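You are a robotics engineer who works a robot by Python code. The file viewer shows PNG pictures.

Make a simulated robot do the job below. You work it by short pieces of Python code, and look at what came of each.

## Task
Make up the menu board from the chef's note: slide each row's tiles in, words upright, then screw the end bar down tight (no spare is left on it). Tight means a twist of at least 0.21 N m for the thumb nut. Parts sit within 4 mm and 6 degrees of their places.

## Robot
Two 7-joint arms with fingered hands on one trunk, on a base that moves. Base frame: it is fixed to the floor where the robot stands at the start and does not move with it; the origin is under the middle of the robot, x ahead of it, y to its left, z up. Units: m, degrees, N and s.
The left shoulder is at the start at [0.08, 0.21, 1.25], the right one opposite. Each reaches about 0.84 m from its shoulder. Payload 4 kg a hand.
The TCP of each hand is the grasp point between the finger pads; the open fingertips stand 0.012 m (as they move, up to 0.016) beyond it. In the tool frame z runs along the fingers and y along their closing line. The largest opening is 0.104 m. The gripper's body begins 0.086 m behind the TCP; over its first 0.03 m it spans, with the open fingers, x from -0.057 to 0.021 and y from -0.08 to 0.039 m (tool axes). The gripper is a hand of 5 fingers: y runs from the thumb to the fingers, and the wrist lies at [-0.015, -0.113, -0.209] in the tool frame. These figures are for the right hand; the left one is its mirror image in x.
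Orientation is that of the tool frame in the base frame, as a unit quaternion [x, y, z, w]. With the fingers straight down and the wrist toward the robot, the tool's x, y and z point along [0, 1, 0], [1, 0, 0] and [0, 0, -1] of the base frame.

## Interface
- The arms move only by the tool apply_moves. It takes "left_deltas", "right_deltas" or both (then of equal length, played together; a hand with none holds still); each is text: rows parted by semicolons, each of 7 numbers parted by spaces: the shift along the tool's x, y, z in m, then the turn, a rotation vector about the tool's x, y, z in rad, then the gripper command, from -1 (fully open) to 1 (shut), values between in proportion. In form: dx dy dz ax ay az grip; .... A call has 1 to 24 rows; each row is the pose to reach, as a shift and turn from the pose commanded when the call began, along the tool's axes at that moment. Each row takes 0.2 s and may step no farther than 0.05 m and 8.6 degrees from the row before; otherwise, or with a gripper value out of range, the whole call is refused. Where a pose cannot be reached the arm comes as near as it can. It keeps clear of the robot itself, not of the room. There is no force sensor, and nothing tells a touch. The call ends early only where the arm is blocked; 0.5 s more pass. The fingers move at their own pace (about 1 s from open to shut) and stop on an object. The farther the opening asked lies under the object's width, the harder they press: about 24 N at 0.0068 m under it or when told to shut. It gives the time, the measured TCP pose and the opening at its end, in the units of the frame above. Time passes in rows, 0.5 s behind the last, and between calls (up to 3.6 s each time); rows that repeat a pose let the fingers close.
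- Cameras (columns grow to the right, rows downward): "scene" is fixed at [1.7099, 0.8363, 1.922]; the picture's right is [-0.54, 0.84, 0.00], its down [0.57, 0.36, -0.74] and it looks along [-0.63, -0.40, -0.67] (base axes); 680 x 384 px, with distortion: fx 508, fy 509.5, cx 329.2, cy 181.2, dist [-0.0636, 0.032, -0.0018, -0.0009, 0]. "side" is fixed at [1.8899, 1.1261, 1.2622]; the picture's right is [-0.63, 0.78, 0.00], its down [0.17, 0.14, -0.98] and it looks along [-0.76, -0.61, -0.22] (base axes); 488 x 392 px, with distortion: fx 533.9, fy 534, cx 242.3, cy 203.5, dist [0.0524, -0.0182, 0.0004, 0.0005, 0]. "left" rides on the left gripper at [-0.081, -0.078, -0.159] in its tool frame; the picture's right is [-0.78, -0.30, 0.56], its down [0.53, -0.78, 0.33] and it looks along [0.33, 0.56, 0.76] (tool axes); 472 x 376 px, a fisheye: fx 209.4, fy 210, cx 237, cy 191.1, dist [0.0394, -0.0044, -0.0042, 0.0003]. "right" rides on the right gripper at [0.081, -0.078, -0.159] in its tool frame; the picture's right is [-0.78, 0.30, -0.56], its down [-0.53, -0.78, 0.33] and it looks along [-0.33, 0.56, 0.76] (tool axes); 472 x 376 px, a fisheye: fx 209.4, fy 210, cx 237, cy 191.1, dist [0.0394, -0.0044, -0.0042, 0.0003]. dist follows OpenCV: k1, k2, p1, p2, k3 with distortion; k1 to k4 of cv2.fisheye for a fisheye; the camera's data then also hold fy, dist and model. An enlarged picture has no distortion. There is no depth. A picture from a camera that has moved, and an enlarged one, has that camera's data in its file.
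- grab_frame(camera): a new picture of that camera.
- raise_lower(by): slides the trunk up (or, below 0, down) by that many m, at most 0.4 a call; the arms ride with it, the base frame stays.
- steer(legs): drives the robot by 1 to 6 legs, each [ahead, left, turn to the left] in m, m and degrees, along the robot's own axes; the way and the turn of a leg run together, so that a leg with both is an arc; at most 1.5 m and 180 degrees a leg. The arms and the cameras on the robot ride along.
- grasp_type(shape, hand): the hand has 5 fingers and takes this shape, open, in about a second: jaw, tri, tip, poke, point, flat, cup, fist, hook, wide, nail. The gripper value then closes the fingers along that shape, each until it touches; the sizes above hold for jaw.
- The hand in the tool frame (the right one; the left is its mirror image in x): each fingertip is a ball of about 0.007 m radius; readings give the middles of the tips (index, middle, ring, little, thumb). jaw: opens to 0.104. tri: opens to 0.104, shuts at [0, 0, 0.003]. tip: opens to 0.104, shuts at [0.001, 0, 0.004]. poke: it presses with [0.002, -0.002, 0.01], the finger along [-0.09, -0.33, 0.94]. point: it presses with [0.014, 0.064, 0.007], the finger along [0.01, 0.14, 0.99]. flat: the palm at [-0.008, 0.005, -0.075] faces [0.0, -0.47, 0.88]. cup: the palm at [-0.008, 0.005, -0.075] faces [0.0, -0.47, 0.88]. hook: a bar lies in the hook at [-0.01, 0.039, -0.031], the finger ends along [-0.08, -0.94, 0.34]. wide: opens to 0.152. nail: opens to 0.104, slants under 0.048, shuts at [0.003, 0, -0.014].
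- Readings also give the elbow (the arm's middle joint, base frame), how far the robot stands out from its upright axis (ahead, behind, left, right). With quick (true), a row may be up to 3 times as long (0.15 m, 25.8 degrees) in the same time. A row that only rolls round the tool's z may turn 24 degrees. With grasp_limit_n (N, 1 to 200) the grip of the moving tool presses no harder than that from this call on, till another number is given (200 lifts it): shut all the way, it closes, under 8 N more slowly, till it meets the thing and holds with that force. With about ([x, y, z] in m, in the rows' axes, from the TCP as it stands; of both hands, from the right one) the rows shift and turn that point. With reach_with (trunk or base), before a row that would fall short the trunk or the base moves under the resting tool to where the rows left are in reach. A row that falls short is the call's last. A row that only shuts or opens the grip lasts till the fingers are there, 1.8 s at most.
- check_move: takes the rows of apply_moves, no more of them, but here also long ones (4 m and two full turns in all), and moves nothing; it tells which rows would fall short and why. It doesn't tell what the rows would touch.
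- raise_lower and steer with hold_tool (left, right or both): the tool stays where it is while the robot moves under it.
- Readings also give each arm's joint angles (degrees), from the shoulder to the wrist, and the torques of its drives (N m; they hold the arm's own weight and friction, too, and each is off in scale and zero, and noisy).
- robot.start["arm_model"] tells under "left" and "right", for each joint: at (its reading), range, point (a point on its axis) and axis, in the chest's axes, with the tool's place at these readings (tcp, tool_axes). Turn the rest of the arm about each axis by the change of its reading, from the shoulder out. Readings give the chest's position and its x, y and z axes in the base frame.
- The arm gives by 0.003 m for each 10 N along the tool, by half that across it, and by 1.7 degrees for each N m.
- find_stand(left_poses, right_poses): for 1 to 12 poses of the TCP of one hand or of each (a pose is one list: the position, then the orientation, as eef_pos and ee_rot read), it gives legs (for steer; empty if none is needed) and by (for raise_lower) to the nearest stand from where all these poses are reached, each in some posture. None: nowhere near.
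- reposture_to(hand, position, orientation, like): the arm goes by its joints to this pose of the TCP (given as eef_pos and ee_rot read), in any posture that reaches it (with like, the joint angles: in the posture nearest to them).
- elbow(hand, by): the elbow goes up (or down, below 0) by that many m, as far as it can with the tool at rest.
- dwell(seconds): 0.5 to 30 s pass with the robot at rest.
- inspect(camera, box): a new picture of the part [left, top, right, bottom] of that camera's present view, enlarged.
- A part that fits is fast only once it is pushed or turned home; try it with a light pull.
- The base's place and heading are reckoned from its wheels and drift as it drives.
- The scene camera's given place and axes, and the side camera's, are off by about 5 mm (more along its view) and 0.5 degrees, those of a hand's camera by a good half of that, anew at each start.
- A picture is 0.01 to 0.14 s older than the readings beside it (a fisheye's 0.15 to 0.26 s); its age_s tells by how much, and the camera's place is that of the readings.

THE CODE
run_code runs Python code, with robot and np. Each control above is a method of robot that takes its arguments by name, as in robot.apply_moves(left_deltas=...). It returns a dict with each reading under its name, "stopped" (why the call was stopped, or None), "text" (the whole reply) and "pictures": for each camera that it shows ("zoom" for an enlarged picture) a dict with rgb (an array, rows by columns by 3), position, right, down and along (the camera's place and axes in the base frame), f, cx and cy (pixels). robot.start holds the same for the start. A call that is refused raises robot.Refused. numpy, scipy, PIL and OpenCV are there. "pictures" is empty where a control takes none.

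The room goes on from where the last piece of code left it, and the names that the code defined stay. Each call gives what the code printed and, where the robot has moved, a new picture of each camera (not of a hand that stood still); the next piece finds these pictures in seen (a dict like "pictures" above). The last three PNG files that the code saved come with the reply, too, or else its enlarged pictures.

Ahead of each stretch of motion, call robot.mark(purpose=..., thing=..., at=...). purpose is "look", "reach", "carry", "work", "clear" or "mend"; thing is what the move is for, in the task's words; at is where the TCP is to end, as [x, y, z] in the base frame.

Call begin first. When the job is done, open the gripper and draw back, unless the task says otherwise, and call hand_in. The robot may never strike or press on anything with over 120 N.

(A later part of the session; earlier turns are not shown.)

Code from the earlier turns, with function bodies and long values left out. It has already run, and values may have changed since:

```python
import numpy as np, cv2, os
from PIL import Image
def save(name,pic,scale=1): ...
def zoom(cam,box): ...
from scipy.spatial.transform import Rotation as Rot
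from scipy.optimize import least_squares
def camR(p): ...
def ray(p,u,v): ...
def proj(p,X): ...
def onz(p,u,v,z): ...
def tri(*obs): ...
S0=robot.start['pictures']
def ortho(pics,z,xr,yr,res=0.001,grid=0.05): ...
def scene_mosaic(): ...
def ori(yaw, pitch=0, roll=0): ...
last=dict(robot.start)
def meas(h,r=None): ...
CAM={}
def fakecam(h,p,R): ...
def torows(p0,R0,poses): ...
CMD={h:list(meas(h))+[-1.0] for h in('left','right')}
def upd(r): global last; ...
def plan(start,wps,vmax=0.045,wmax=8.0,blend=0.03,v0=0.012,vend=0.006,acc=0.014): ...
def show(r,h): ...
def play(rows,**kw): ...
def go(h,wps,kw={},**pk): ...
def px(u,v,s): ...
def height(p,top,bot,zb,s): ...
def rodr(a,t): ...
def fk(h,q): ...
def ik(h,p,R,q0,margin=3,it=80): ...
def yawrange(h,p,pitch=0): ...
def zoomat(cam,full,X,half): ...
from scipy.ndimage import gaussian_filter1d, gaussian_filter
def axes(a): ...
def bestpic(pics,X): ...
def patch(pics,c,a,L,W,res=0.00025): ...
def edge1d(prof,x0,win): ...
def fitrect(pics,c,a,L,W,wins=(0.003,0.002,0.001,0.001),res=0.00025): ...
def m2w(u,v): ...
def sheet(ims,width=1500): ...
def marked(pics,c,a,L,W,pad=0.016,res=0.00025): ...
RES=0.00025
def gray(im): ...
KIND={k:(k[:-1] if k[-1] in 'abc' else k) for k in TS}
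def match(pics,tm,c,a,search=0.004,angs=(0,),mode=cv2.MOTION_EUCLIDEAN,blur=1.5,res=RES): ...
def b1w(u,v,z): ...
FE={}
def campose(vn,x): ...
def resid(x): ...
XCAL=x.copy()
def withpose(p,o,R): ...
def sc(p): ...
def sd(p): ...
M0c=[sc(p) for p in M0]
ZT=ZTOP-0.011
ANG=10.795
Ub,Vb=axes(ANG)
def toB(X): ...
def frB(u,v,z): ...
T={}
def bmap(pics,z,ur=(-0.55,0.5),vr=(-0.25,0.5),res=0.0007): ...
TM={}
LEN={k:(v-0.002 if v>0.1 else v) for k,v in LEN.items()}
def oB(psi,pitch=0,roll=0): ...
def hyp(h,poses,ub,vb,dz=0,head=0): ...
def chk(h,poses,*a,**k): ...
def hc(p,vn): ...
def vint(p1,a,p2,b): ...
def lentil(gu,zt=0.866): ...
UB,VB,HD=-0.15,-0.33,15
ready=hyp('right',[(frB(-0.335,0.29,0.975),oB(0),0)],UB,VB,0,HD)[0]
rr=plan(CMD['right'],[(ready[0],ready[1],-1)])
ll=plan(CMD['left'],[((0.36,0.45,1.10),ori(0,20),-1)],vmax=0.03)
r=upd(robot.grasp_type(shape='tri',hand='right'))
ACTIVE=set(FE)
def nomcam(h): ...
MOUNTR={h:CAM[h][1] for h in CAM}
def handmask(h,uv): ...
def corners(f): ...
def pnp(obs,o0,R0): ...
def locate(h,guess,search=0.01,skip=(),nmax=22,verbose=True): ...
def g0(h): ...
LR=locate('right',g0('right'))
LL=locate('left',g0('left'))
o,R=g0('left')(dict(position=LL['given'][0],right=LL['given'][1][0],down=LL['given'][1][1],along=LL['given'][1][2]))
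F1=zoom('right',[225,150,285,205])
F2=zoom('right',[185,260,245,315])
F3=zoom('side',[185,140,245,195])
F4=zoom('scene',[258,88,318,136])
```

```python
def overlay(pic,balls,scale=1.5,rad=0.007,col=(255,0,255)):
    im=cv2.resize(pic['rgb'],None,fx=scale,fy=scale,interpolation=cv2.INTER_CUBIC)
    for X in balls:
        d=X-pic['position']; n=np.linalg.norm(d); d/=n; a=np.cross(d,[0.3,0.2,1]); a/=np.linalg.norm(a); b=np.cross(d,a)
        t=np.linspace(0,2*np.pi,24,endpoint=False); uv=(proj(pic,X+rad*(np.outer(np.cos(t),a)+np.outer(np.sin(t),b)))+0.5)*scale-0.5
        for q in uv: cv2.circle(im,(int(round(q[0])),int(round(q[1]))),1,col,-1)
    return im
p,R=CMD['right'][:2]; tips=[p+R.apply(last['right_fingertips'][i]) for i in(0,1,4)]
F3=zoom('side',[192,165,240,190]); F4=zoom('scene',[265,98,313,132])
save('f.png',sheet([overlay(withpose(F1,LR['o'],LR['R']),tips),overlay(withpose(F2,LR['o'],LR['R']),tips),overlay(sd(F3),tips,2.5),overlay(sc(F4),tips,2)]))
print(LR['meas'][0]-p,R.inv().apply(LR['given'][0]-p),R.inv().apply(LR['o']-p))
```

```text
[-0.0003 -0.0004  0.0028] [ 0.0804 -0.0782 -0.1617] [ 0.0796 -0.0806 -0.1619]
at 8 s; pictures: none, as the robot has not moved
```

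View /workdir/runs/start0/f.png

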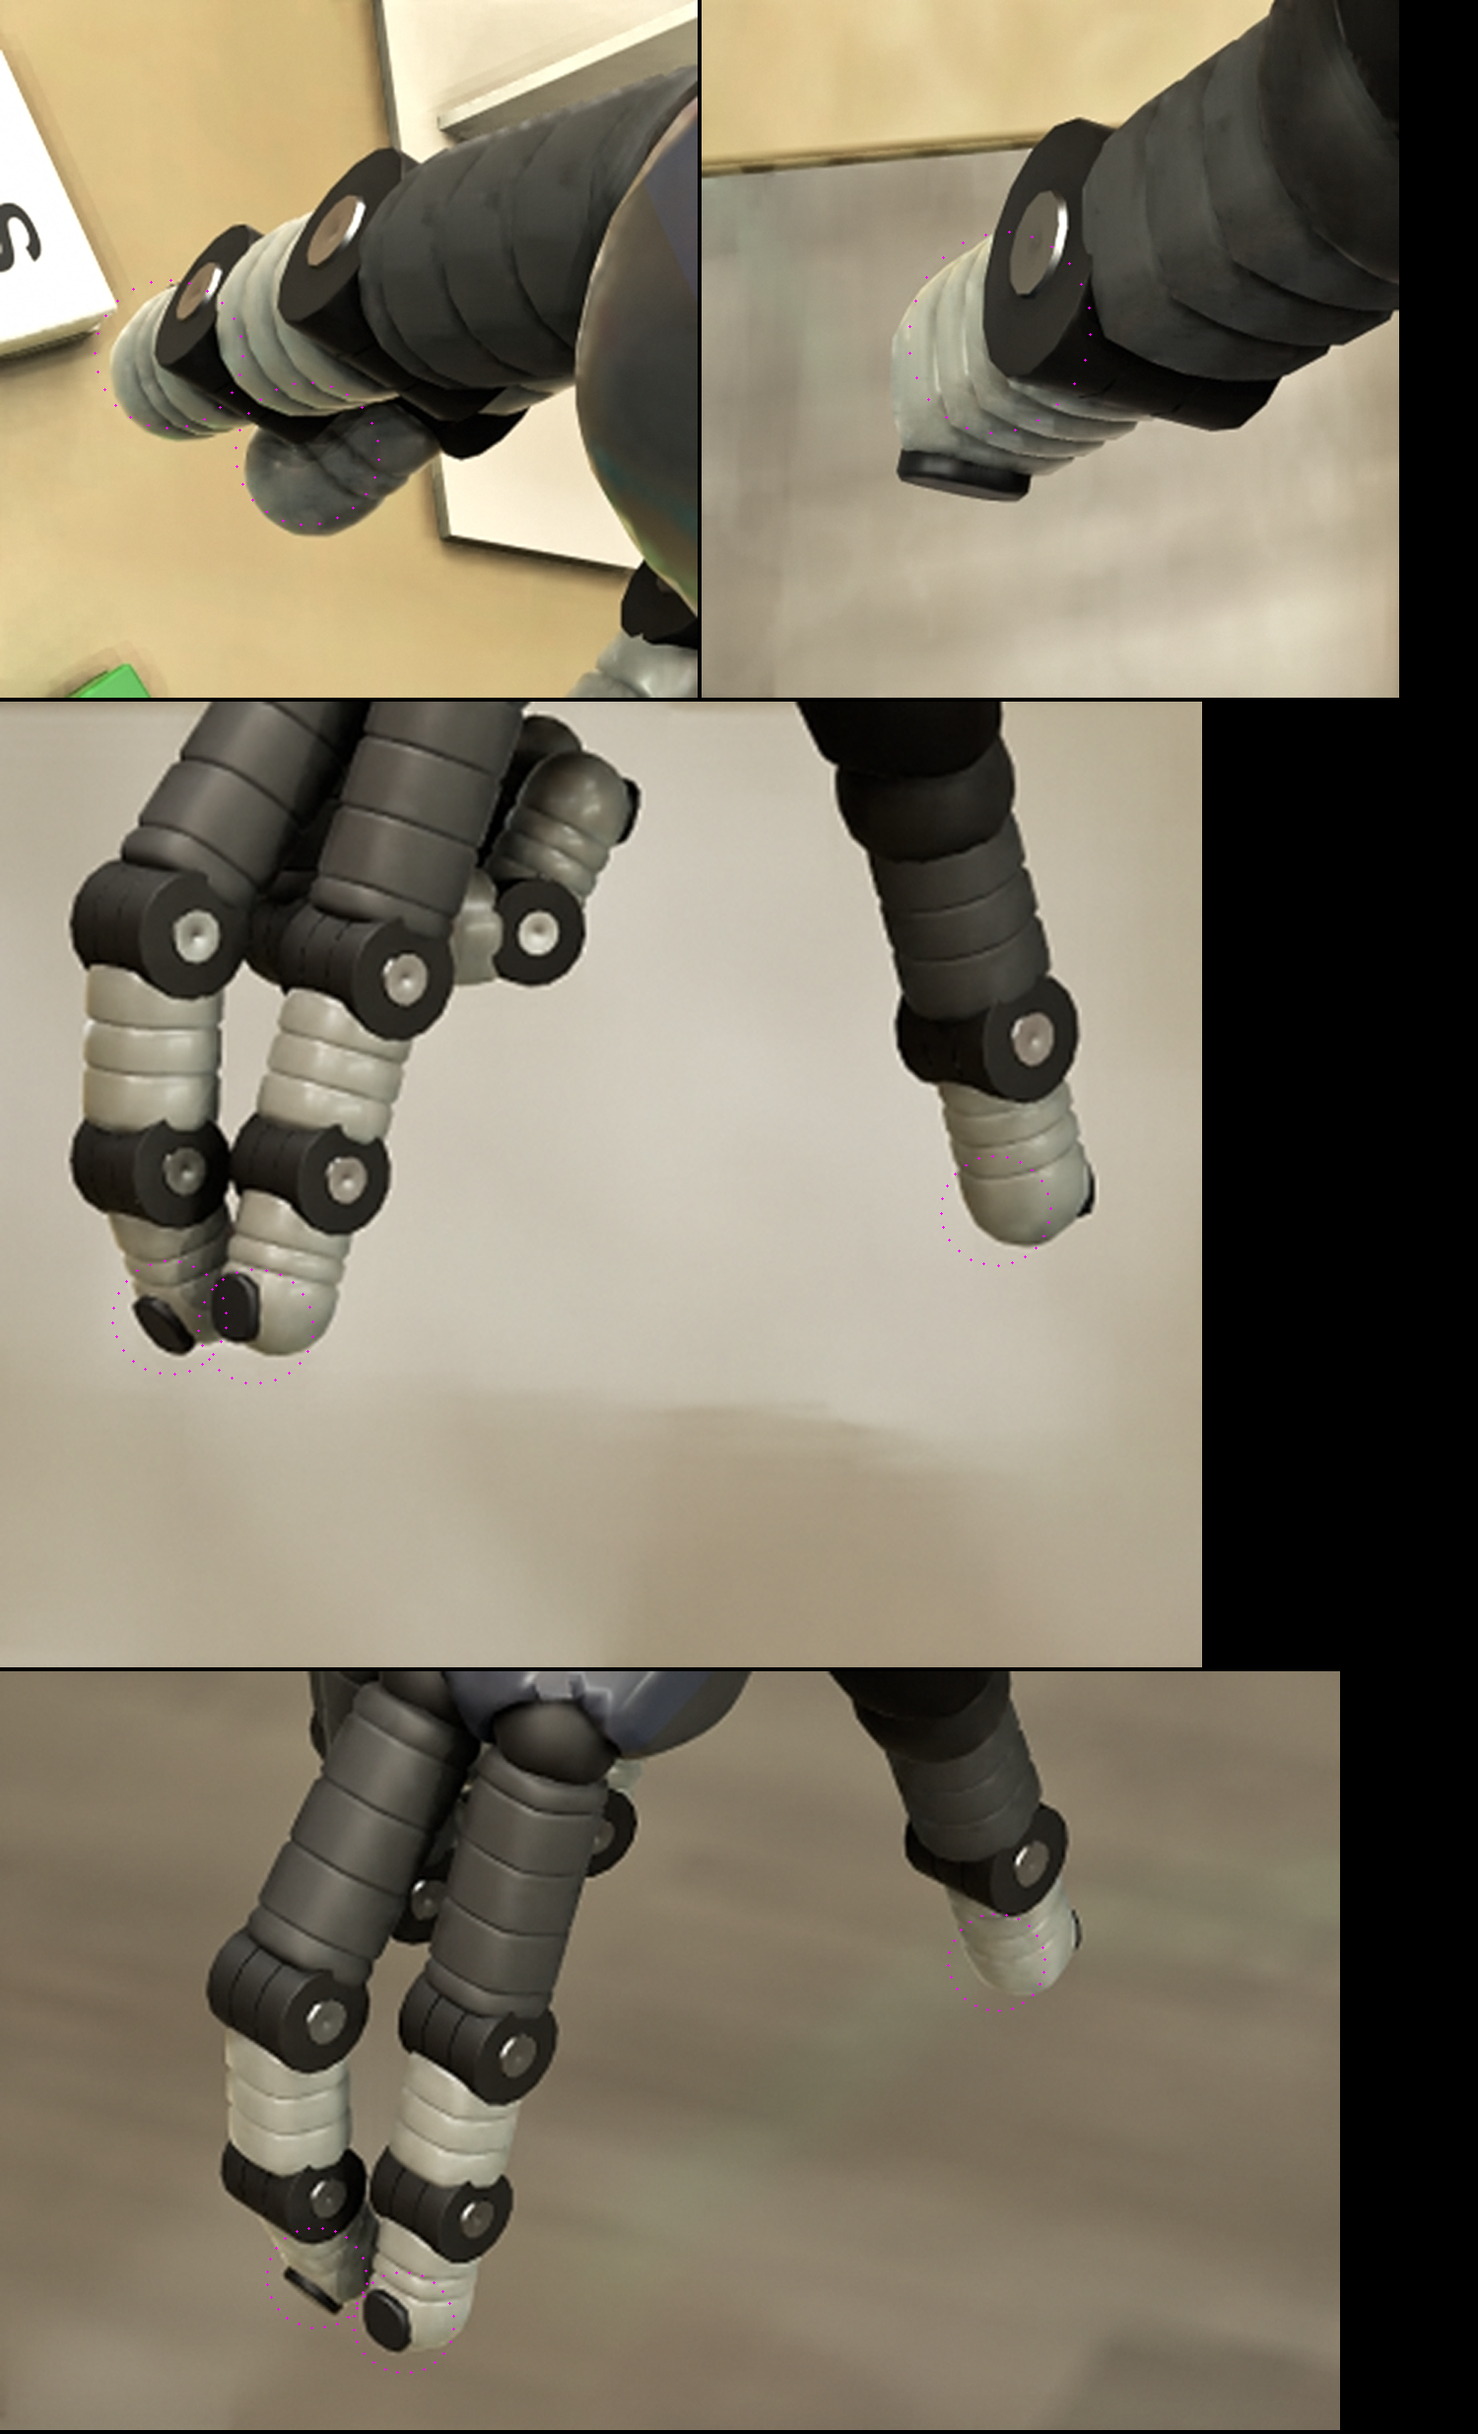

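```python
_n=[0]
def save(name,pic,scale=1):
    im=Image.fromarray(pic['rgb'] if isinstance(pic,dict) else pic)
    if scale!=1: im=im.resize((int(im.width*scale),int(im.height*scale)),Image.LANCZOS)
    _n[0]+=1; im.save('%s_%d.png'%(name.replace('.png',''),_n[0]))
def toolrot(L):
    h=L['h']; Rg=Rot.from_matrix(L['given'][1].T@MOUNTR[h]); return Rot.concatenate([L['meas'][1],Rg,L['cmd'][1]]).mean()
MT={}
Rt=toolrot(LR); tcp=CMD['right'][0]+CMD['right'][1].apply([0.0007,-0.003,-0.0033])
MT['right']=[LR['R']@(tcp-LR['o']),LR['R']@Rt.as_matrix()]   # TCP in camera axes; tool axes in camera axes
Rt=toolrot(LL); tcp=0.5*(LL['meas'][0]+LL['given'][0]-Rt.apply(nomcam('left')))+[0,0.0005,0.0005]
MT['left']=[LL['R']@(tcp-LL['o']),LL['R']@Rt.as_matrix()]
def camfrom(h,p,R):
    Rc=MT[h][1]@R.as_matrix().T; return p-Rc.T@MT[h][0],Rc
def toolfrom(L):
    h=L['h']; return L['o']+L['R'].T@MT[h][0],Rot.from_matrix(L['R'].T@MT[h][1])
for L in(LR,LL):
    h=L['h']; p,R=toolfrom(L); CMD[h][0]=p; CMD[h][1]=R; print(h,R.inv().apply(L['o']-p))
STAND=0; LOCS=[dict(LR,stand=0,zs=None),dict(LL,stand=0,zs=None)]
def fix(h,search=0.006,w=0.5,apply=True,**k):
    L=locate(h,lambda full:camfrom(h,*CMD[h][:2]),search=search,**k)
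    if L is None: return None
    p,R=toolfrom(L); L['p'],L['Rt']=p,R; LOCS.append(dict(L,stand=STAND,zs=None))
    dr=(R*CMD[h][1].inv()).as_rotvec(); d=p-CMD[h][0]
    print(' TCP(B)',toB(p),'minus cmd (u,v,z mm)',(np.array([d@Ub,d@Vb,d[2]])*1000).round(1),'rot',np.degrees([dr@Ub,dr@Vb,dr[2]]).round(2))
    if apply: CMD[h][0]=p; CMD[h][1]=Rot.from_rotvec(dr*w)*CMD[h][1]
    return L
def drive(ub,vb,hd):
    global STAND
    x,y,th=last['robot x, y, heading']; t=frB(ub,vb,0)[:2]-[x,y]; a=np.radians(th); d=np.array([np.cos(a)*t[0]+np.sin(a)*t[1],-np.sin(a)*t[0]+np.cos(a)*t[1]])
    w=np.radians(ANG+hd-th)
    if abs(w)>1e-4: d=np.linalg.solve(np.array([[np.sin(w),np.cos(w)-1],[1-np.cos(w),np.sin(w)]])/w,d)
    r=upd(robot.steer(legs=[[float(d[0]),float(d[1]),float(np.degrees(w))]])); STAND+=1
    x2,y2,th2=r['robot x, y, heading']; Rz=Rot.from_euler('z',th2-th,degrees=True)
    for h in CMD:
        CMD[h][0]=Rz.apply(CMD[h][0]-[x,y,0])+[x2,y2,0]; CMD[h][1]=Rz*CMD[h][1]
    print('leg',d,np.degrees(w),'now',toB([x2,y2,0]),th2-ANG,r['stopped']); 
    for h in CMD: show(r,h)
    return r
r=drive(UB,VB,HD)
L=fix('right',search=0.025,w=1.0)
```

```text
right [ 0.0786 -0.0777 -0.1587]
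left [-0.0815 -0.0802 -0.1616]
leg [0.4665 0.1849] 25.695 now [-0.1505 -0.3268  0.    ] 13.805000000000001 None
left t 11.7 pos [0.5493 0.837  1.1023] err mm [-1.4 -2.7  0.9] rot err [ 0.23 -0.19  0.28] open 0.1039 q [54.7, 33.6, 16.8, 119.1, 49.7, -116.0, -33.4] 
right t 11.7 pos [0.9928 0.565  0.9769] err mm [ 1.9 -0.5 -1.4] rot err [ 0.11 -0.01  0.05] open 0.102 q [-39.3, 57.6, 25.0, 55.0, -41.7, -76.9, 31.7] 
right n 8 rms 0.05 worst NUTS 0.11 sd mm [0.84 0.35 0.29]
 TCP(B) [-0.3287  0.2956  0.9786] minus cmd (u,v,z mm) [-5.4  1.7  0.3] rot [-0.07 -0.11  0.51]
at 12 s; pictures: scene, right, left, side, 149_zoom.png, 150_zoom.png, 151_zoom.png
```

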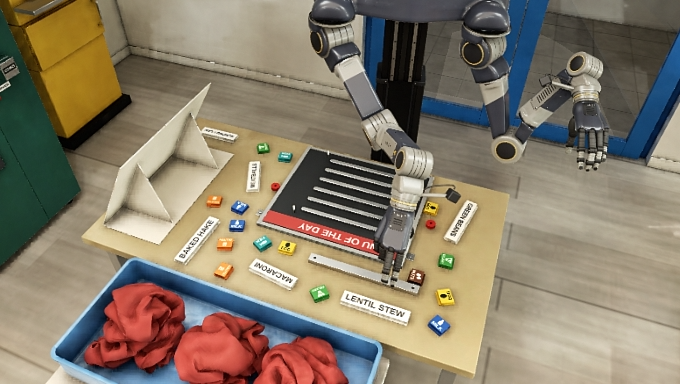

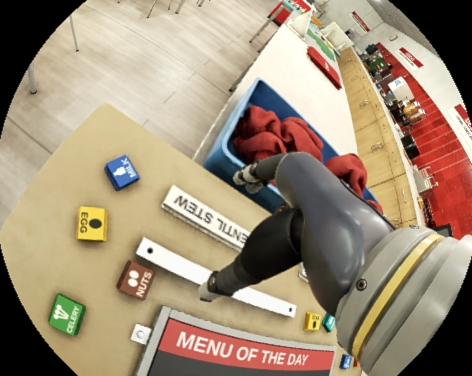

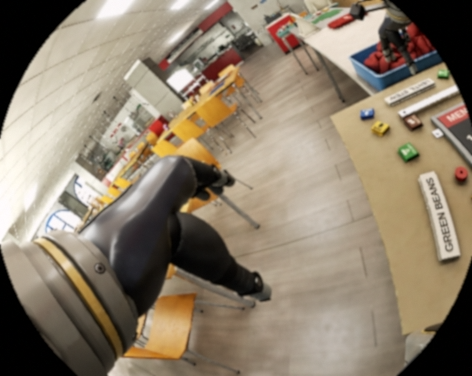

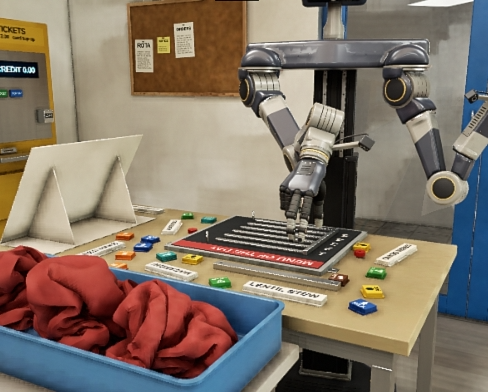

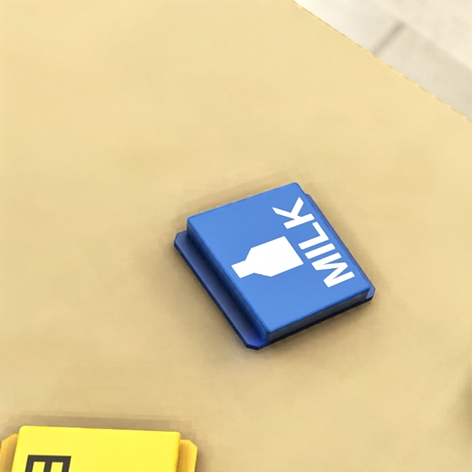

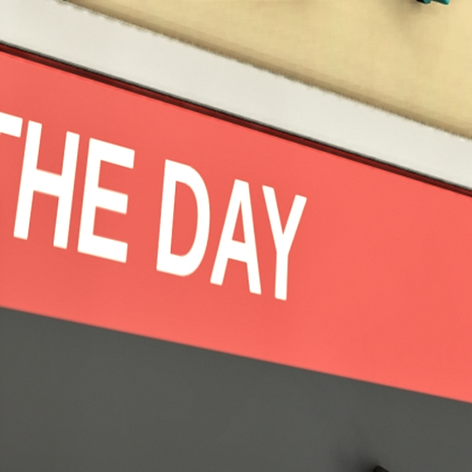

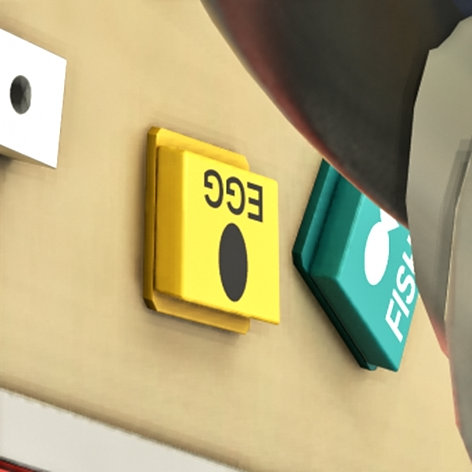

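```python
def G(w): return 1-2*w/0.104
def tileframe(k):
    c,a=T[k]; u,v=axes(a); return c,a,u,v
def view(cam,X,half,balls=None,scale=1.5):
    base=sc(S0['scene']) if cam=='scene' else sd(S0['side']); uv=proj(base,X)[0]; d=np.linalg.norm(X-base['position']); hw=half*base['f']/d
    asp=384/680 if cam=='scene' else 392/488
    z_=zoom(cam,[uv[0]-hw,uv[1]-hw*asp,uv[0]+hw,uv[1]+hw*asp]); z_=sc(z_) if cam=='scene' else sd(z_)
    return z_
def tipsW(h,L=None):
    p,R=CMD[h][:2] if L is None else (L['p'],L['Rt']); return [p+R.apply(last[h+'_fingertips'][i]) for i in(0,1,4)]
def hview(h,L,X,half):
    z_=zoomat(h,L['full'],np.atleast_2d(X),half); return withpose(z_,L['o'],L['R'])
c,a,u,v=tileframe('LENTIL'); gp=c+u*0.057; print(toB(gp),a-ANG)
hov=np.r_[gp[:2],ZT+0.045]
print(chk('right',[(hov,ori(a-180),0),(np.r_[gp[:2],ZT+0.015],ori(a-180),0)]))
r=go('right',[(hov+[0,0,0.03],ori(a-180),G(0.044)),(hov,None,None)])
print(r['right_fingertips'],r['chest position'])
L=fix('right')
tp_=tipsW('right',L)
save('h',sheet([overlay(hview('right',L,gp,45),tp_),overlay(view('side',gp+[0,0,0.015],0.06),tp_),overlay(view('scene',gp+[0,0,0.015],0.07),tp_)]))
```

```text
[-0.3554  0.348   0.8634] 179.71513280393353
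every row is in reach
right t 13.1 pos [1.0415 0.6031 0.895 ] err mm [ 3.5 -4.1 -2.4] rot err [ 0.32  0.03 -0.28] open 0.0469 q [-30.0, 66.6, 21.6, 19.3, -45.6, -56.4, 46.5] 
[[0.0089, 0.0295, 0.0036], [-0.0092, 0.0293, 0.0044], [-0.0248, -0.0071, -0.0548], [-0.0371, -0.009, -0.0614], [0.0003, -0.0321, 0.003]] [0.4166, 0.2837, 1.2503]
right n 3 rms 0.00 worst EGGa 0.0 sd mm [3.75 3.52 0.64]
 TCP(B) [-0.3552  0.3468  0.8985] minus cmd (u,v,z mm) [ 0.2 -1.1  1.1] rot [-0.11  0.3   0.1 ]
at 13 s; pictures: scene, right, side, h_1.png
```

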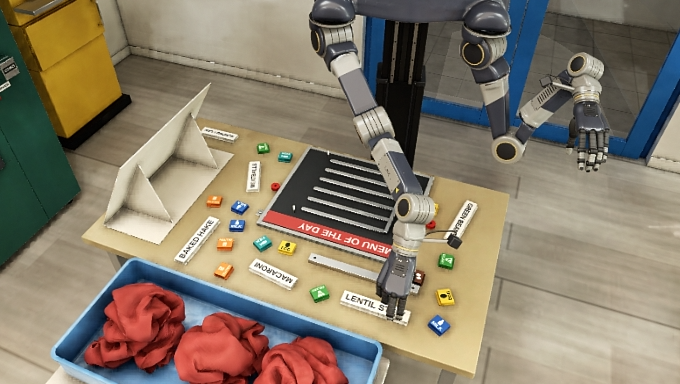

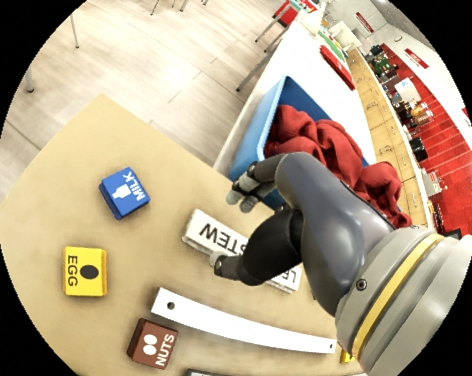

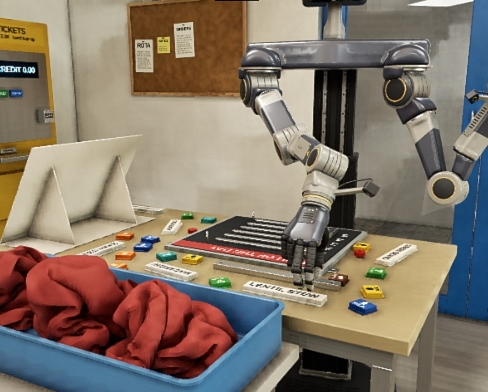

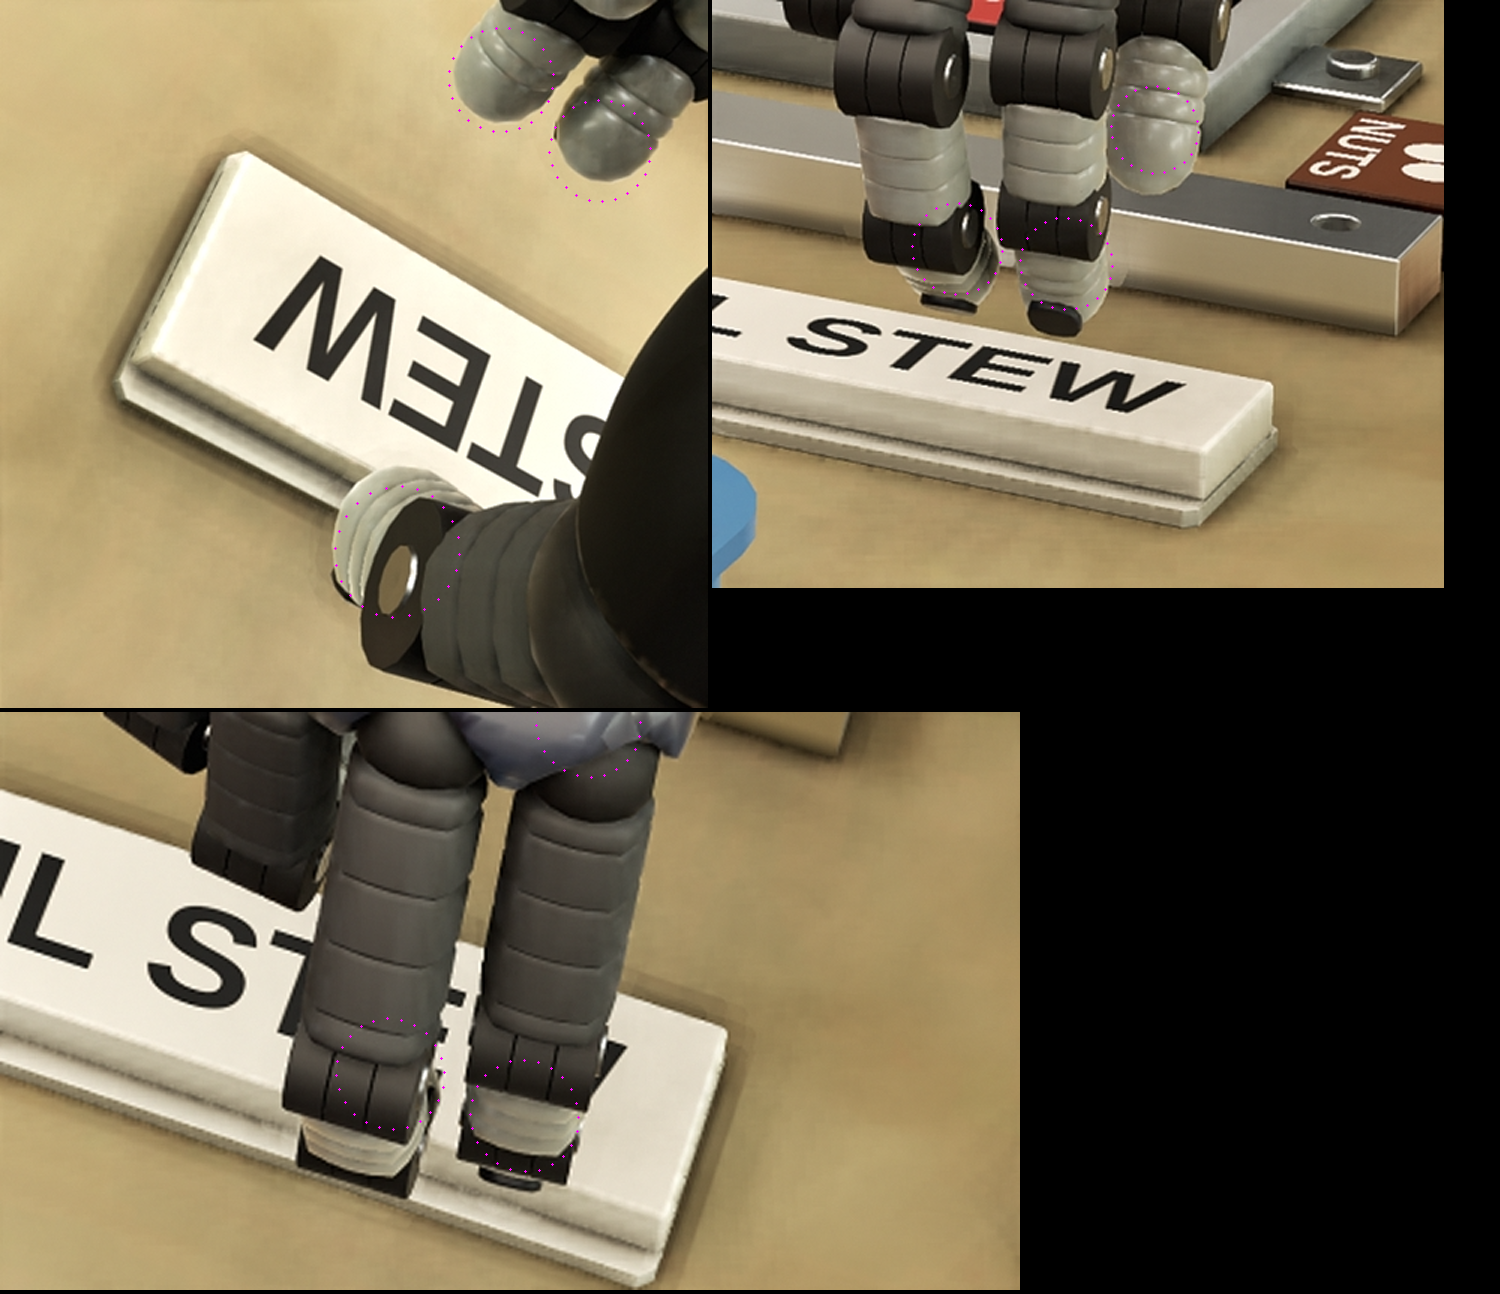

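```python
# extra landmarks: the two halves of each dish, the bar's holes
def addhalves():
    for k in('LENTIL','MAC','HAKE','MEAT','FLAN','BEANS'):
        c,a,u,v=tileframe(k)
        for nm,sg in(('_f',-1),('_r',1)):
            cc=c+u*sg*(LEN[k]/2-0.022); FE[k+nm]=dict(c=cc,a=a,tm=gray(patch(M0c,cc,a,0.04,0.028)),grp='tile'); ACTIVE.add(k+nm)
addhalves()
def drop(k):
    for n in(k,k+'_f',k+'_r'): ACTIVE.discard(n)
ZBAR=0.8654
save('bar',sheet([bmap(M0c,ZBAR,(-0.39,-0.33),(0.24,0.29),0.0001),bmap(M0c,ZBAR,(-0.135,-0.075),(0.24,0.29),0.0001)]))
L=fix('right',apply=False)
print(last['right_fingertips'])
tp_=tipsW('right',L)
save('h',sheet([overlay(hview('right',L,gp+[0,0,0.02],45),tp_),overlay(view('side',gp+[0,0,0.025],0.05),tp_)]))
```

```text
right n 4 rms 0.02 worst EGGa 0.03 sd mm [1.34 1.67 0.48]
 TCP(B) [-0.3552  0.3469  0.8986] minus cmd (u,v,z mm) [0. 0. 0.] rot [-0.12  0.1   0.05]
[[0.0089, 0.0295, 0.0036], [-0.0092, 0.0293, 0.0044], [-0.0248, -0.0071, -0.0548], [-0.0371, -0.009, -0.0614], [0.0003, -0.0321, 0.003]]
at 13 s; pictures: bar_2.png, h_3.png
```

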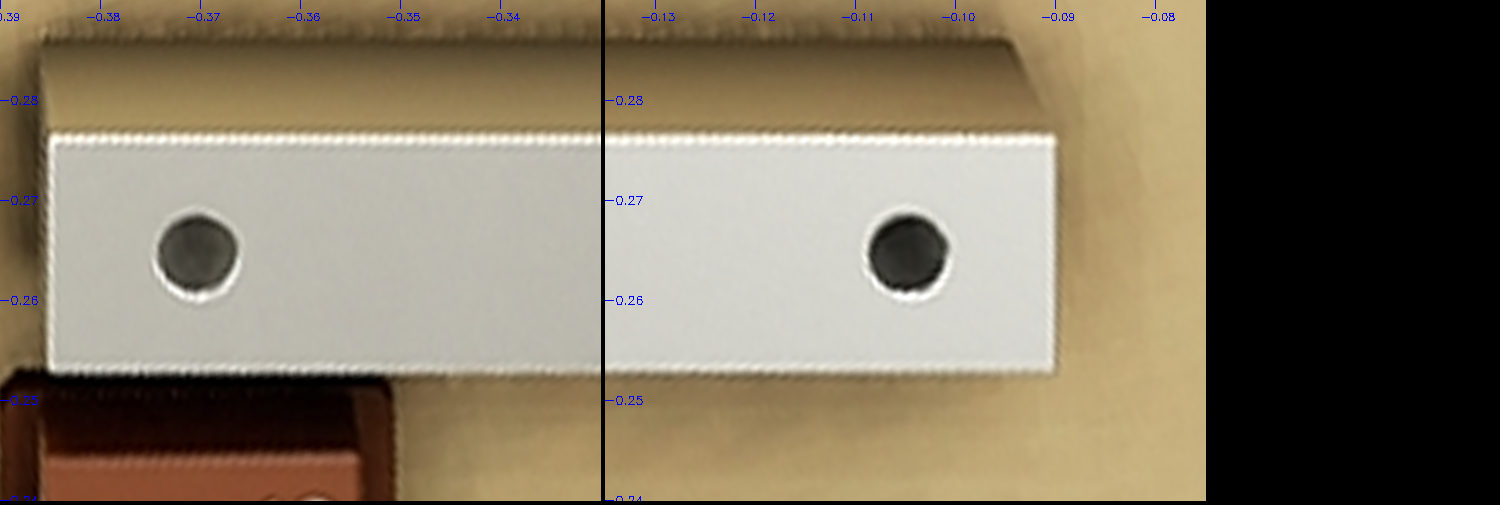

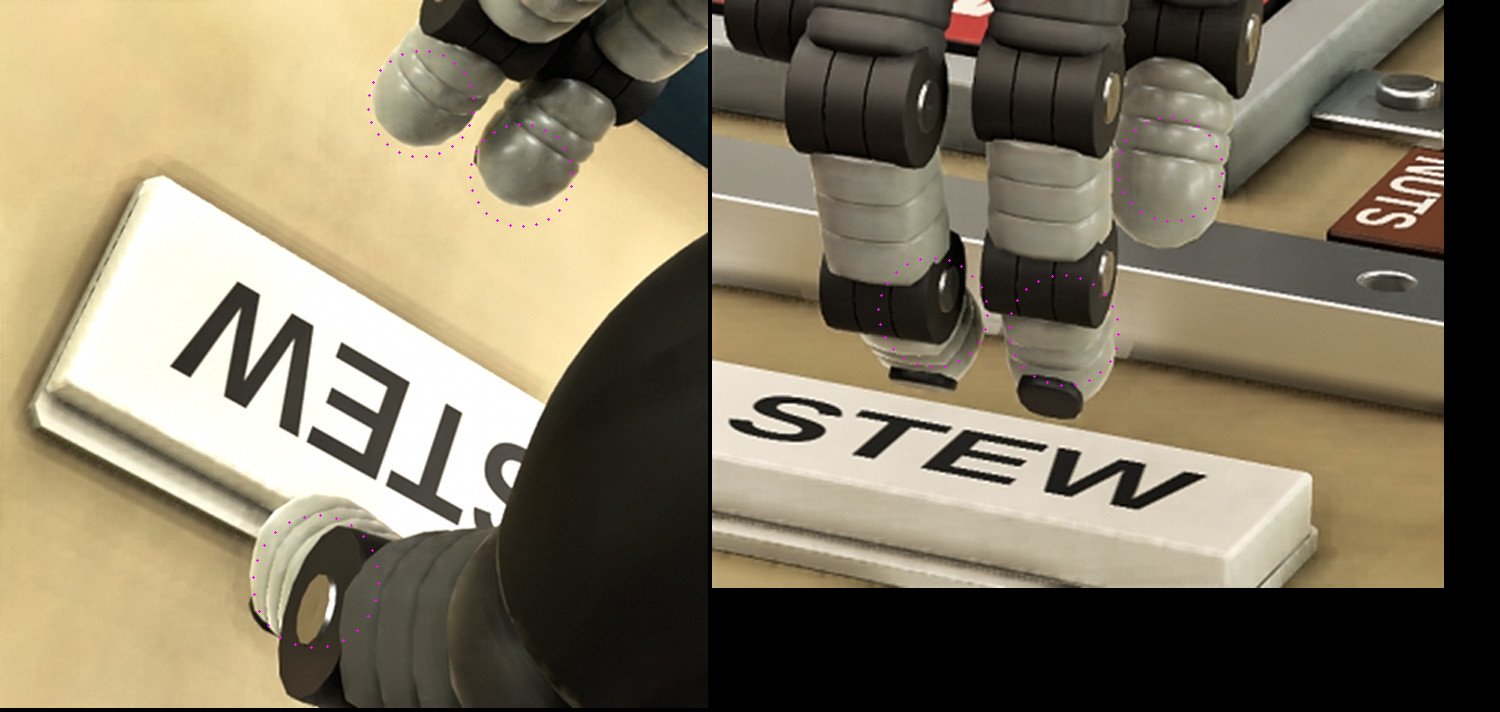

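```python
for nm,uu in(('holeA',-0.3703),('holeB',-0.1048)):
    cc=frB(uu,0.2645,ZBAR); FE[nm]=dict(c=cc,a=ANG,tm=gray(patch(M0c,cc,ANG,0.018,0.018)),grp='bar'); ACTIVE.add(nm)
r=upd(robot.dwell(seconds=0.5)); show(r,'right')
L=fix('right',apply=False)
print(last['right_fingertips'],L['full']['age_s'])
tp_=tipsW('right',L)
save('h',sheet([overlay(hview('right',L,gp+[0,0,0.02],45),tp_),overlay(view('side',gp+[0,0,0.025],0.05),tp_)]))
```

```text
right t 13.6 pos [1.0414 0.6032 0.8951] err mm [ 4.5 -3.6 -3.4] rot err [ 0.19 -0.05 -0.33] open 0.0436 q [-30.0, 66.6, 21.6, 19.4, -45.5, -56.4, 46.4] 
right n 5 rms 0.17 worst holeA 0.32 sd mm [1.37 1.69 0.49]
 TCP(B) [-0.3549  0.3473  0.8966] minus cmd (u,v,z mm) [ 0.3  0.4 -1.9] rot [-0.21  0.19  0.03]
[[0.0086, 0.0288, 0.0039], [-0.0091, 0.0295, 0.0036], [-0.0248, -0.0071, -0.0548], [-0.0359, -0.0081, -0.0618], [-0.0004, -0.0302, 0.0036]] 0.235
at 14 s; pictures: scene, right, side, h_4.png
```

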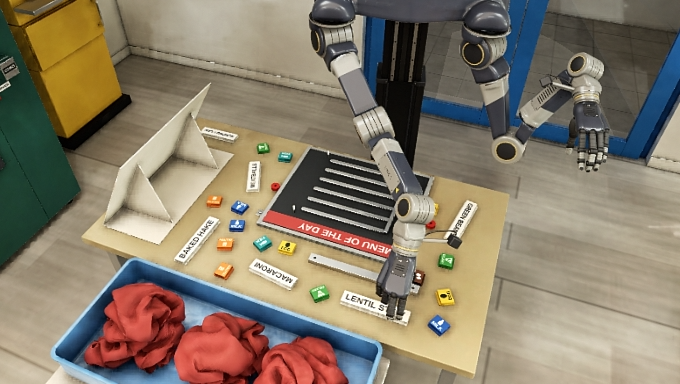

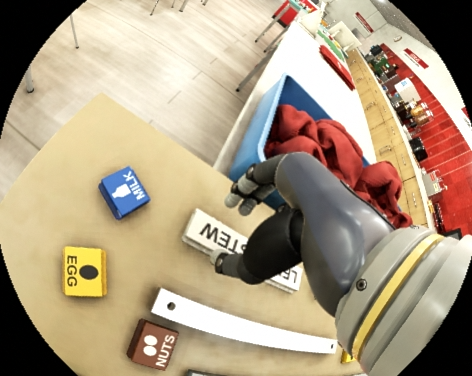

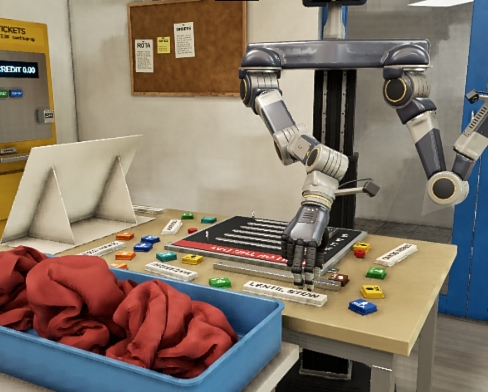

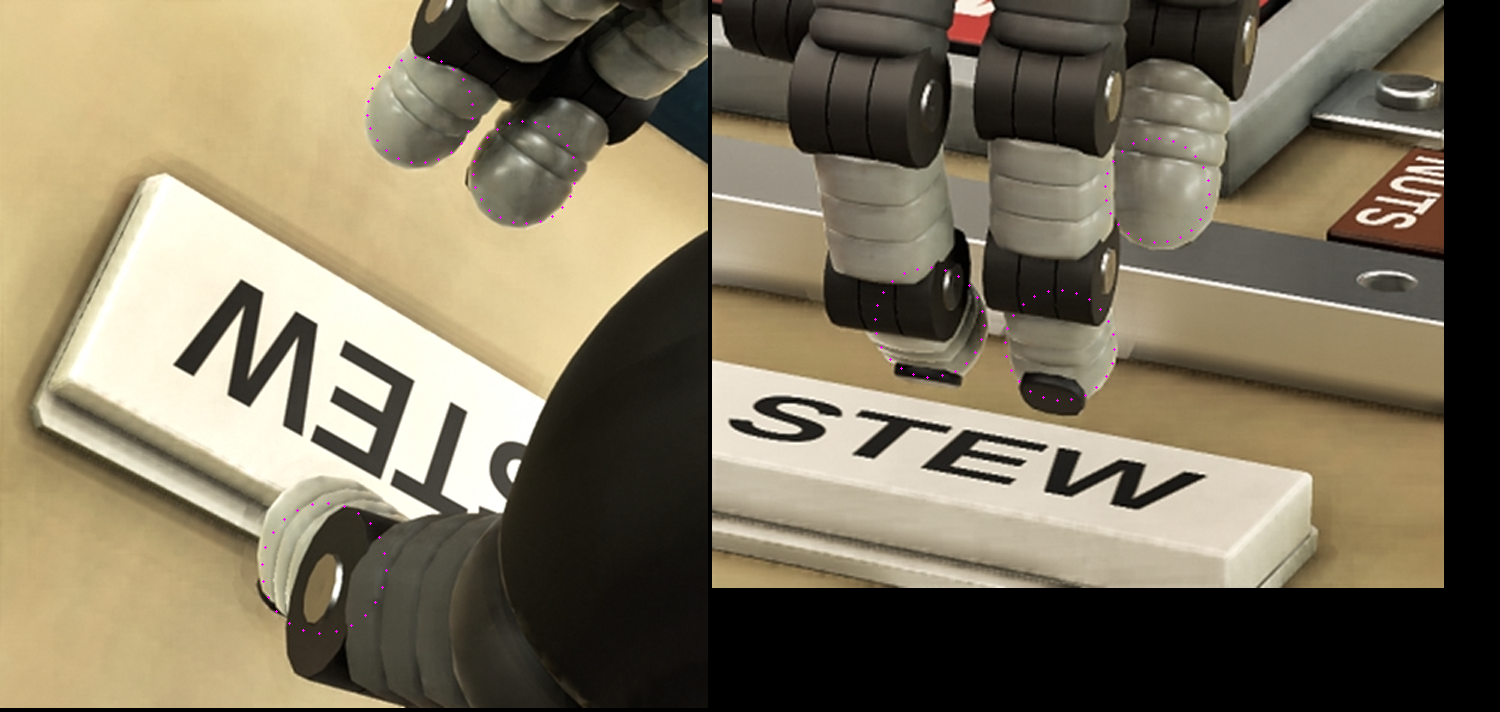

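```python
def go(h,wps,kw={},hold=1,**pk):
    rows=plan(CMD[h],wps,**pk); return play({h:rows+[rows[-1]]*hold},**kw)
CMD['right'][0]=L['p']
HG=0.0134
h='right'
p0=np.r_[gp[:2],ZT+HG]; R0_=ori(a-180)
rows=plan(CMD[h],[(p0,R0_,None)],vmax=0.012,vend=0.003)
rows+=[(p0,R0_,CMD[h][2]),(p0,R0_,G(0.022)),(p0,R0_,G(0.022))]
r=play({h:rows}); print(r['right_fingertips'])
L=fix(h,apply=False)
tp_=tipsW('right',L)
save('h',sheet([overlay(hview('right',L,gp,45),tp_),overlay(view('side',gp,0.04),tp_)]))
```

```text
right t 16.1 pos [1.0419 0.603  0.8641] err mm [ 3.9 -4.2 -1.7] rot err [-0.31 -0.19 -0.12] open 0.0254 q [-28.0, 68.4, 19.1, 9.2, -48.1, -50.8, 53.1] 
[[0.0081, 0.0194, 0.0044], [-0.008, 0.0226, 0.0038], [-0.0248, -0.0068, -0.063], [-0.0361, -0.0067, -0.0685], [-0.0001, -0.0213, 0.0017]]
right n 3 rms 0.02 worst EGGa 0.02 sd mm [2.88 2.39 0.67]
 TCP(B) [-0.3552  0.3482  0.8648] minus cmd (u,v,z mm) [ 0.2  0.2 -1. ] rot [-0.92  0.19  0.15]
at 16 s; pictures: scene, right, side, h_5.png
```

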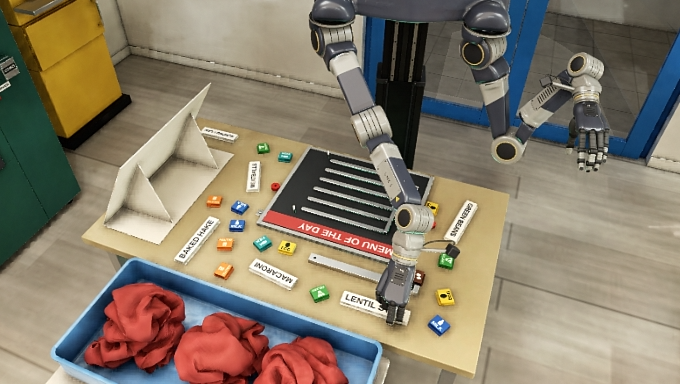

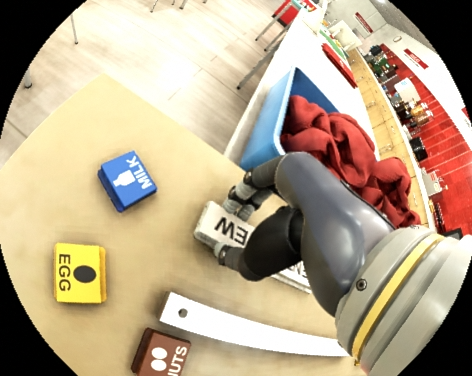

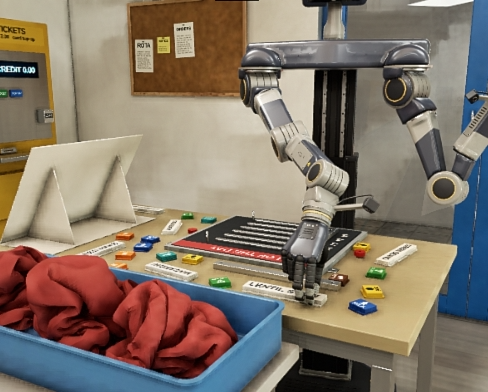

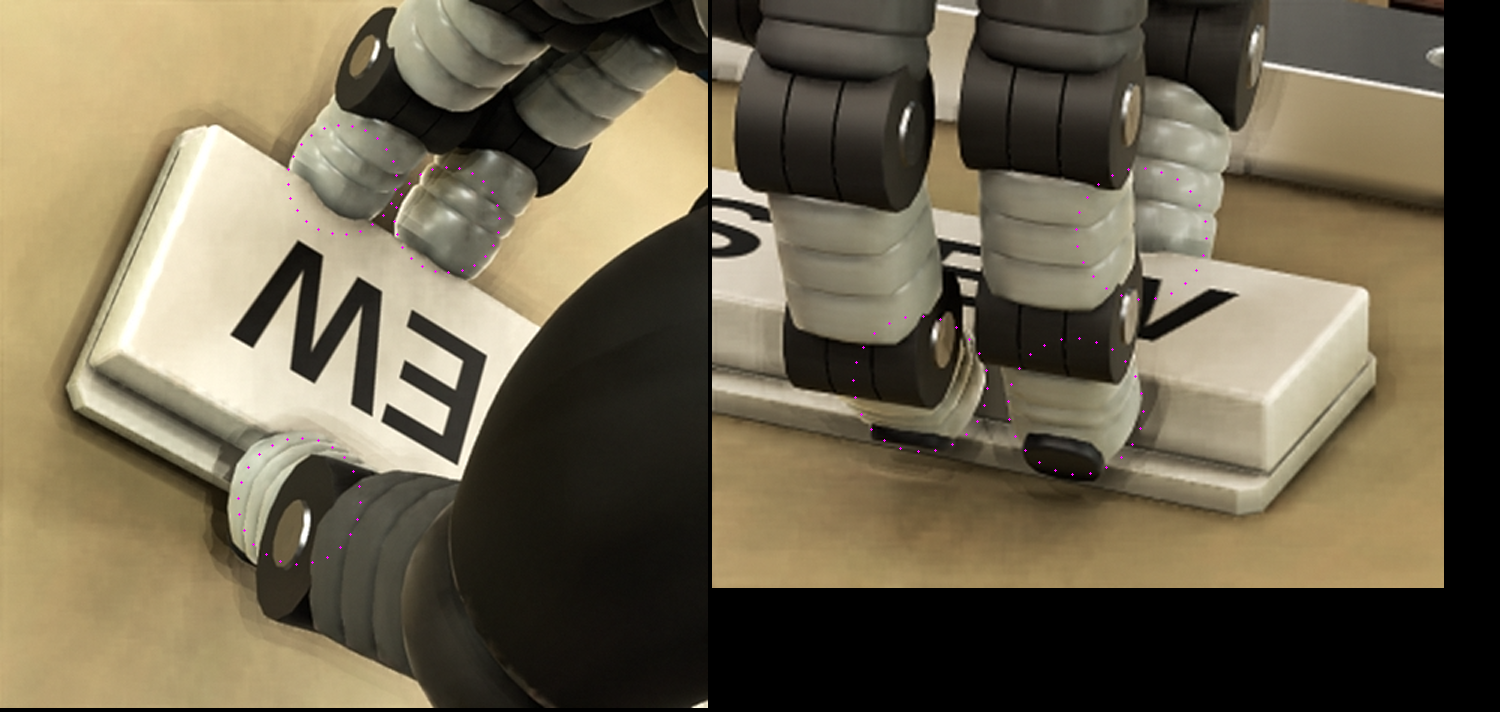

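```python
def Rtile(a):
    u,v=axes(a); return Rot.from_matrix(np.c_[u,v,[0,0,1]])
def patch3(p,c,R,L,W,res=RES):
    M=R.as_matrix(); us=(np.arange(int(round(L/res))+1)*res-L/2); vs=-(np.arange(int(round(W/res))+1)*res-W/2)
    P=(c[None,None]+us[None,:,None]*M[:,0]+vs[:,None,None]*M[:,1]); sh=P.shape[:2]; uv=proj(p,P.reshape(-1,3))
    return cv2.remap(p['rgb'],uv[:,0].reshape(sh).astype(np.float32),uv[:,1].reshape(sh).astype(np.float32),cv2.INTER_CUBIC)
def blocks(tm,b=44):
    th,tw=tm.shape; t=gaussian_filter(tm,1.5); gy,gx=np.gradient(t); out=[]
    for y in np.linspace(0,th-b,5).astype(int):
        for x_ in np.linspace(0,tw-b,max(2,int((tw-b)/20)+1)).astype(int):
            s=np.s_[y:y+b,x_:x_+b]; A=np.array([[(gx[s]**2).sum(),(gx[s]*gy[s]).sum()],[(gx[s]*gy[s]).sum(),(gy[s]**2).sum()]]); e=np.linalg.eigvalsh(A)
            if e[0]>0.12*e[1] and t[s].std()>0.45*t.std(): out.append((y,x_,t[s]))
    return out
def fit6(k,pics,c,R,searches=(0.005,0.002,0.001,0.0008),thr=0.93,prior=(0.005,5)):
    tm=TM[KIND[k]]; th,tw=tm.shape; bl=blocks(tm); c=np.array(c,float); c0,R0=c.copy(),R
    for it,srch in enumerate(searches):
        n=int(round(srch/RES)); obs=[]; cnt=[]
        for p in pics:
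            im=gaussian_filter(gray(patch3(p,c,R,(tw-1+2*n)*RES,(th-1+2*n)*RES)),1.5); m=0
            for y,x_,t in bl:
                b=t.shape[0]; s=cv2.matchTemplate(im[y:y+b+2*n,x_:x_+b+2*n],t,cv2.TM_CCOEFF_NORMED); _,mx,_,(i,j)=cv2.minMaxLoc(s)
                if mx<(thr-0.05 if it==0 else thr) or i in(0,2*n) or j in(0,2*n): continue
                di=(s[j,i-1]-s[j,i+1])/(2*(s[j,i-1]-2*mx+s[j,i+1])); dj=(s[j-1,i]-s[j+1,i])/(2*(s[j-1,i]-2*mx+s[j+1,i]))
                q=np.array([(x_+(b-1)/2-(tw-1)/2)*RES,-(y+(b-1)/2-(th-1)/2)*RES,0]); X=c+R.apply(q+[(i+di-n)*RES,-(j+dj-n)*RES,0])
                d=X-p['position']; obs.append((q,p['position'],d/np.linalg.norm(d))); m+=1
            cnt.append(m)
        if len(obs)<4: print('fit6: too few',cnt); return None
        Q=np.array([o[0] for o in obs]);Oo=np.array([o[1] for o in obs]);D=np.array([o[2] for o in obs])
        def res(x):
            X=c0+x[:3]+(Rot.from_rotvec(x[3:])*R0).apply(Q)-Oo
            return np.r_[((X-(X*D).sum(1)[:,None]*D)/0.00015).ravel(),x[:3]/prior[0],x[3:]/np.radians(prior[1])]
        s=least_squares(res,np.r_[c-c0,(R*R0.inv()).as_rotvec()],loss='cauchy' if it else 'soft_l1',x_scale=1e-3); c=c0+s.x[:3]; R=Rot.from_rotvec(s.x[3:])*R0
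    e=np.linalg.norm(s.fun[:-6].reshape(-1,3),axis=1)*0.15; sdv=np.sqrt(np.diag(np.linalg.inv(s.jac.T@s.jac)))
    print(' fit',k,'blocks',cnt,'med %.2f'%np.median(e),'sd',(sdv[:3]*1000).round(2),np.degrees(sdv[3:]).round(2))
    return c,R
def tcorners(k,c,R,pad=0.006): return c+R.apply([[su*(LEN[k]/2+pad),sv*(0.016+pad),0] for su in(-1,1) for sv in(-1,1)])
def tilepics(k,c,R,h=None,L=None,fixed=('scene','side')):
    cs=tcorners(k,c,R); ps=[]
    for cam in fixed:
        base=sc(S0['scene']) if cam=='scene' else sd(S0['side']); z_=zoomat(cam,base,cs,12); ps.append(sc(z_) if cam=='scene' else sd(z_))
    if h:
        if LEN[k]>0.1:
            for sg in(-1,1):
                cc=c+R.apply([sg*(LEN[k]/2-0.03),0,0]); ps.append(hview(h,L,cc+R.apply([[su*0.036,sv*0.022,0] for su in(-1,1) for sv in(-1,1)]),20))
        else: ps.append(hview(h,L,cs,20))
    return ps
def tilerep(k,c,R):
    M=R.as_matrix(); yaw=np.degrees(np.arctan2(M[1,1],M[0,1]))-ANG
    print(' ',k,'centre(B)',toB(c),'yaw %.2f'%((yaw+180)%360-180),'rear up %.2f'%np.degrees(np.arcsin(M[2,0])),'top side up %.2f'%np.degrees(np.arcsin(M[2,1])),'front',toB(c-M[:,0]*LEN[k]/2),'rear',toB(c+M[:,0]*LEN[k]/2))
ps=tilepics('LENTIL',T['LENTIL'][0],Rtile(T['LENTIL'][1]),h,L)
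c6,R6=fit6('LENTIL',ps,T['LENTIL'][0],Rtile(T['LENTIL'][1])); tilerep('LENTIL',c6,R6)
save('p',sheet([patch3(p,c6,R6,0.19,0.05) for p in ps]))
```

```text
fit LENTIL blocks [82, 90, 0, 23] med 0.04 sd [0.03 0.02 0.03] [0.04 0.14 0.03]
  LENTIL centre(B) [-0.2984  0.3485  0.8639] yaw -179.49 rear up -0.13 top side up 1.57 front [-0.2134  0.3493  0.8641] rear [-0.3834  0.3478  0.8637]
at 16 s; pictures: p_6.png
```

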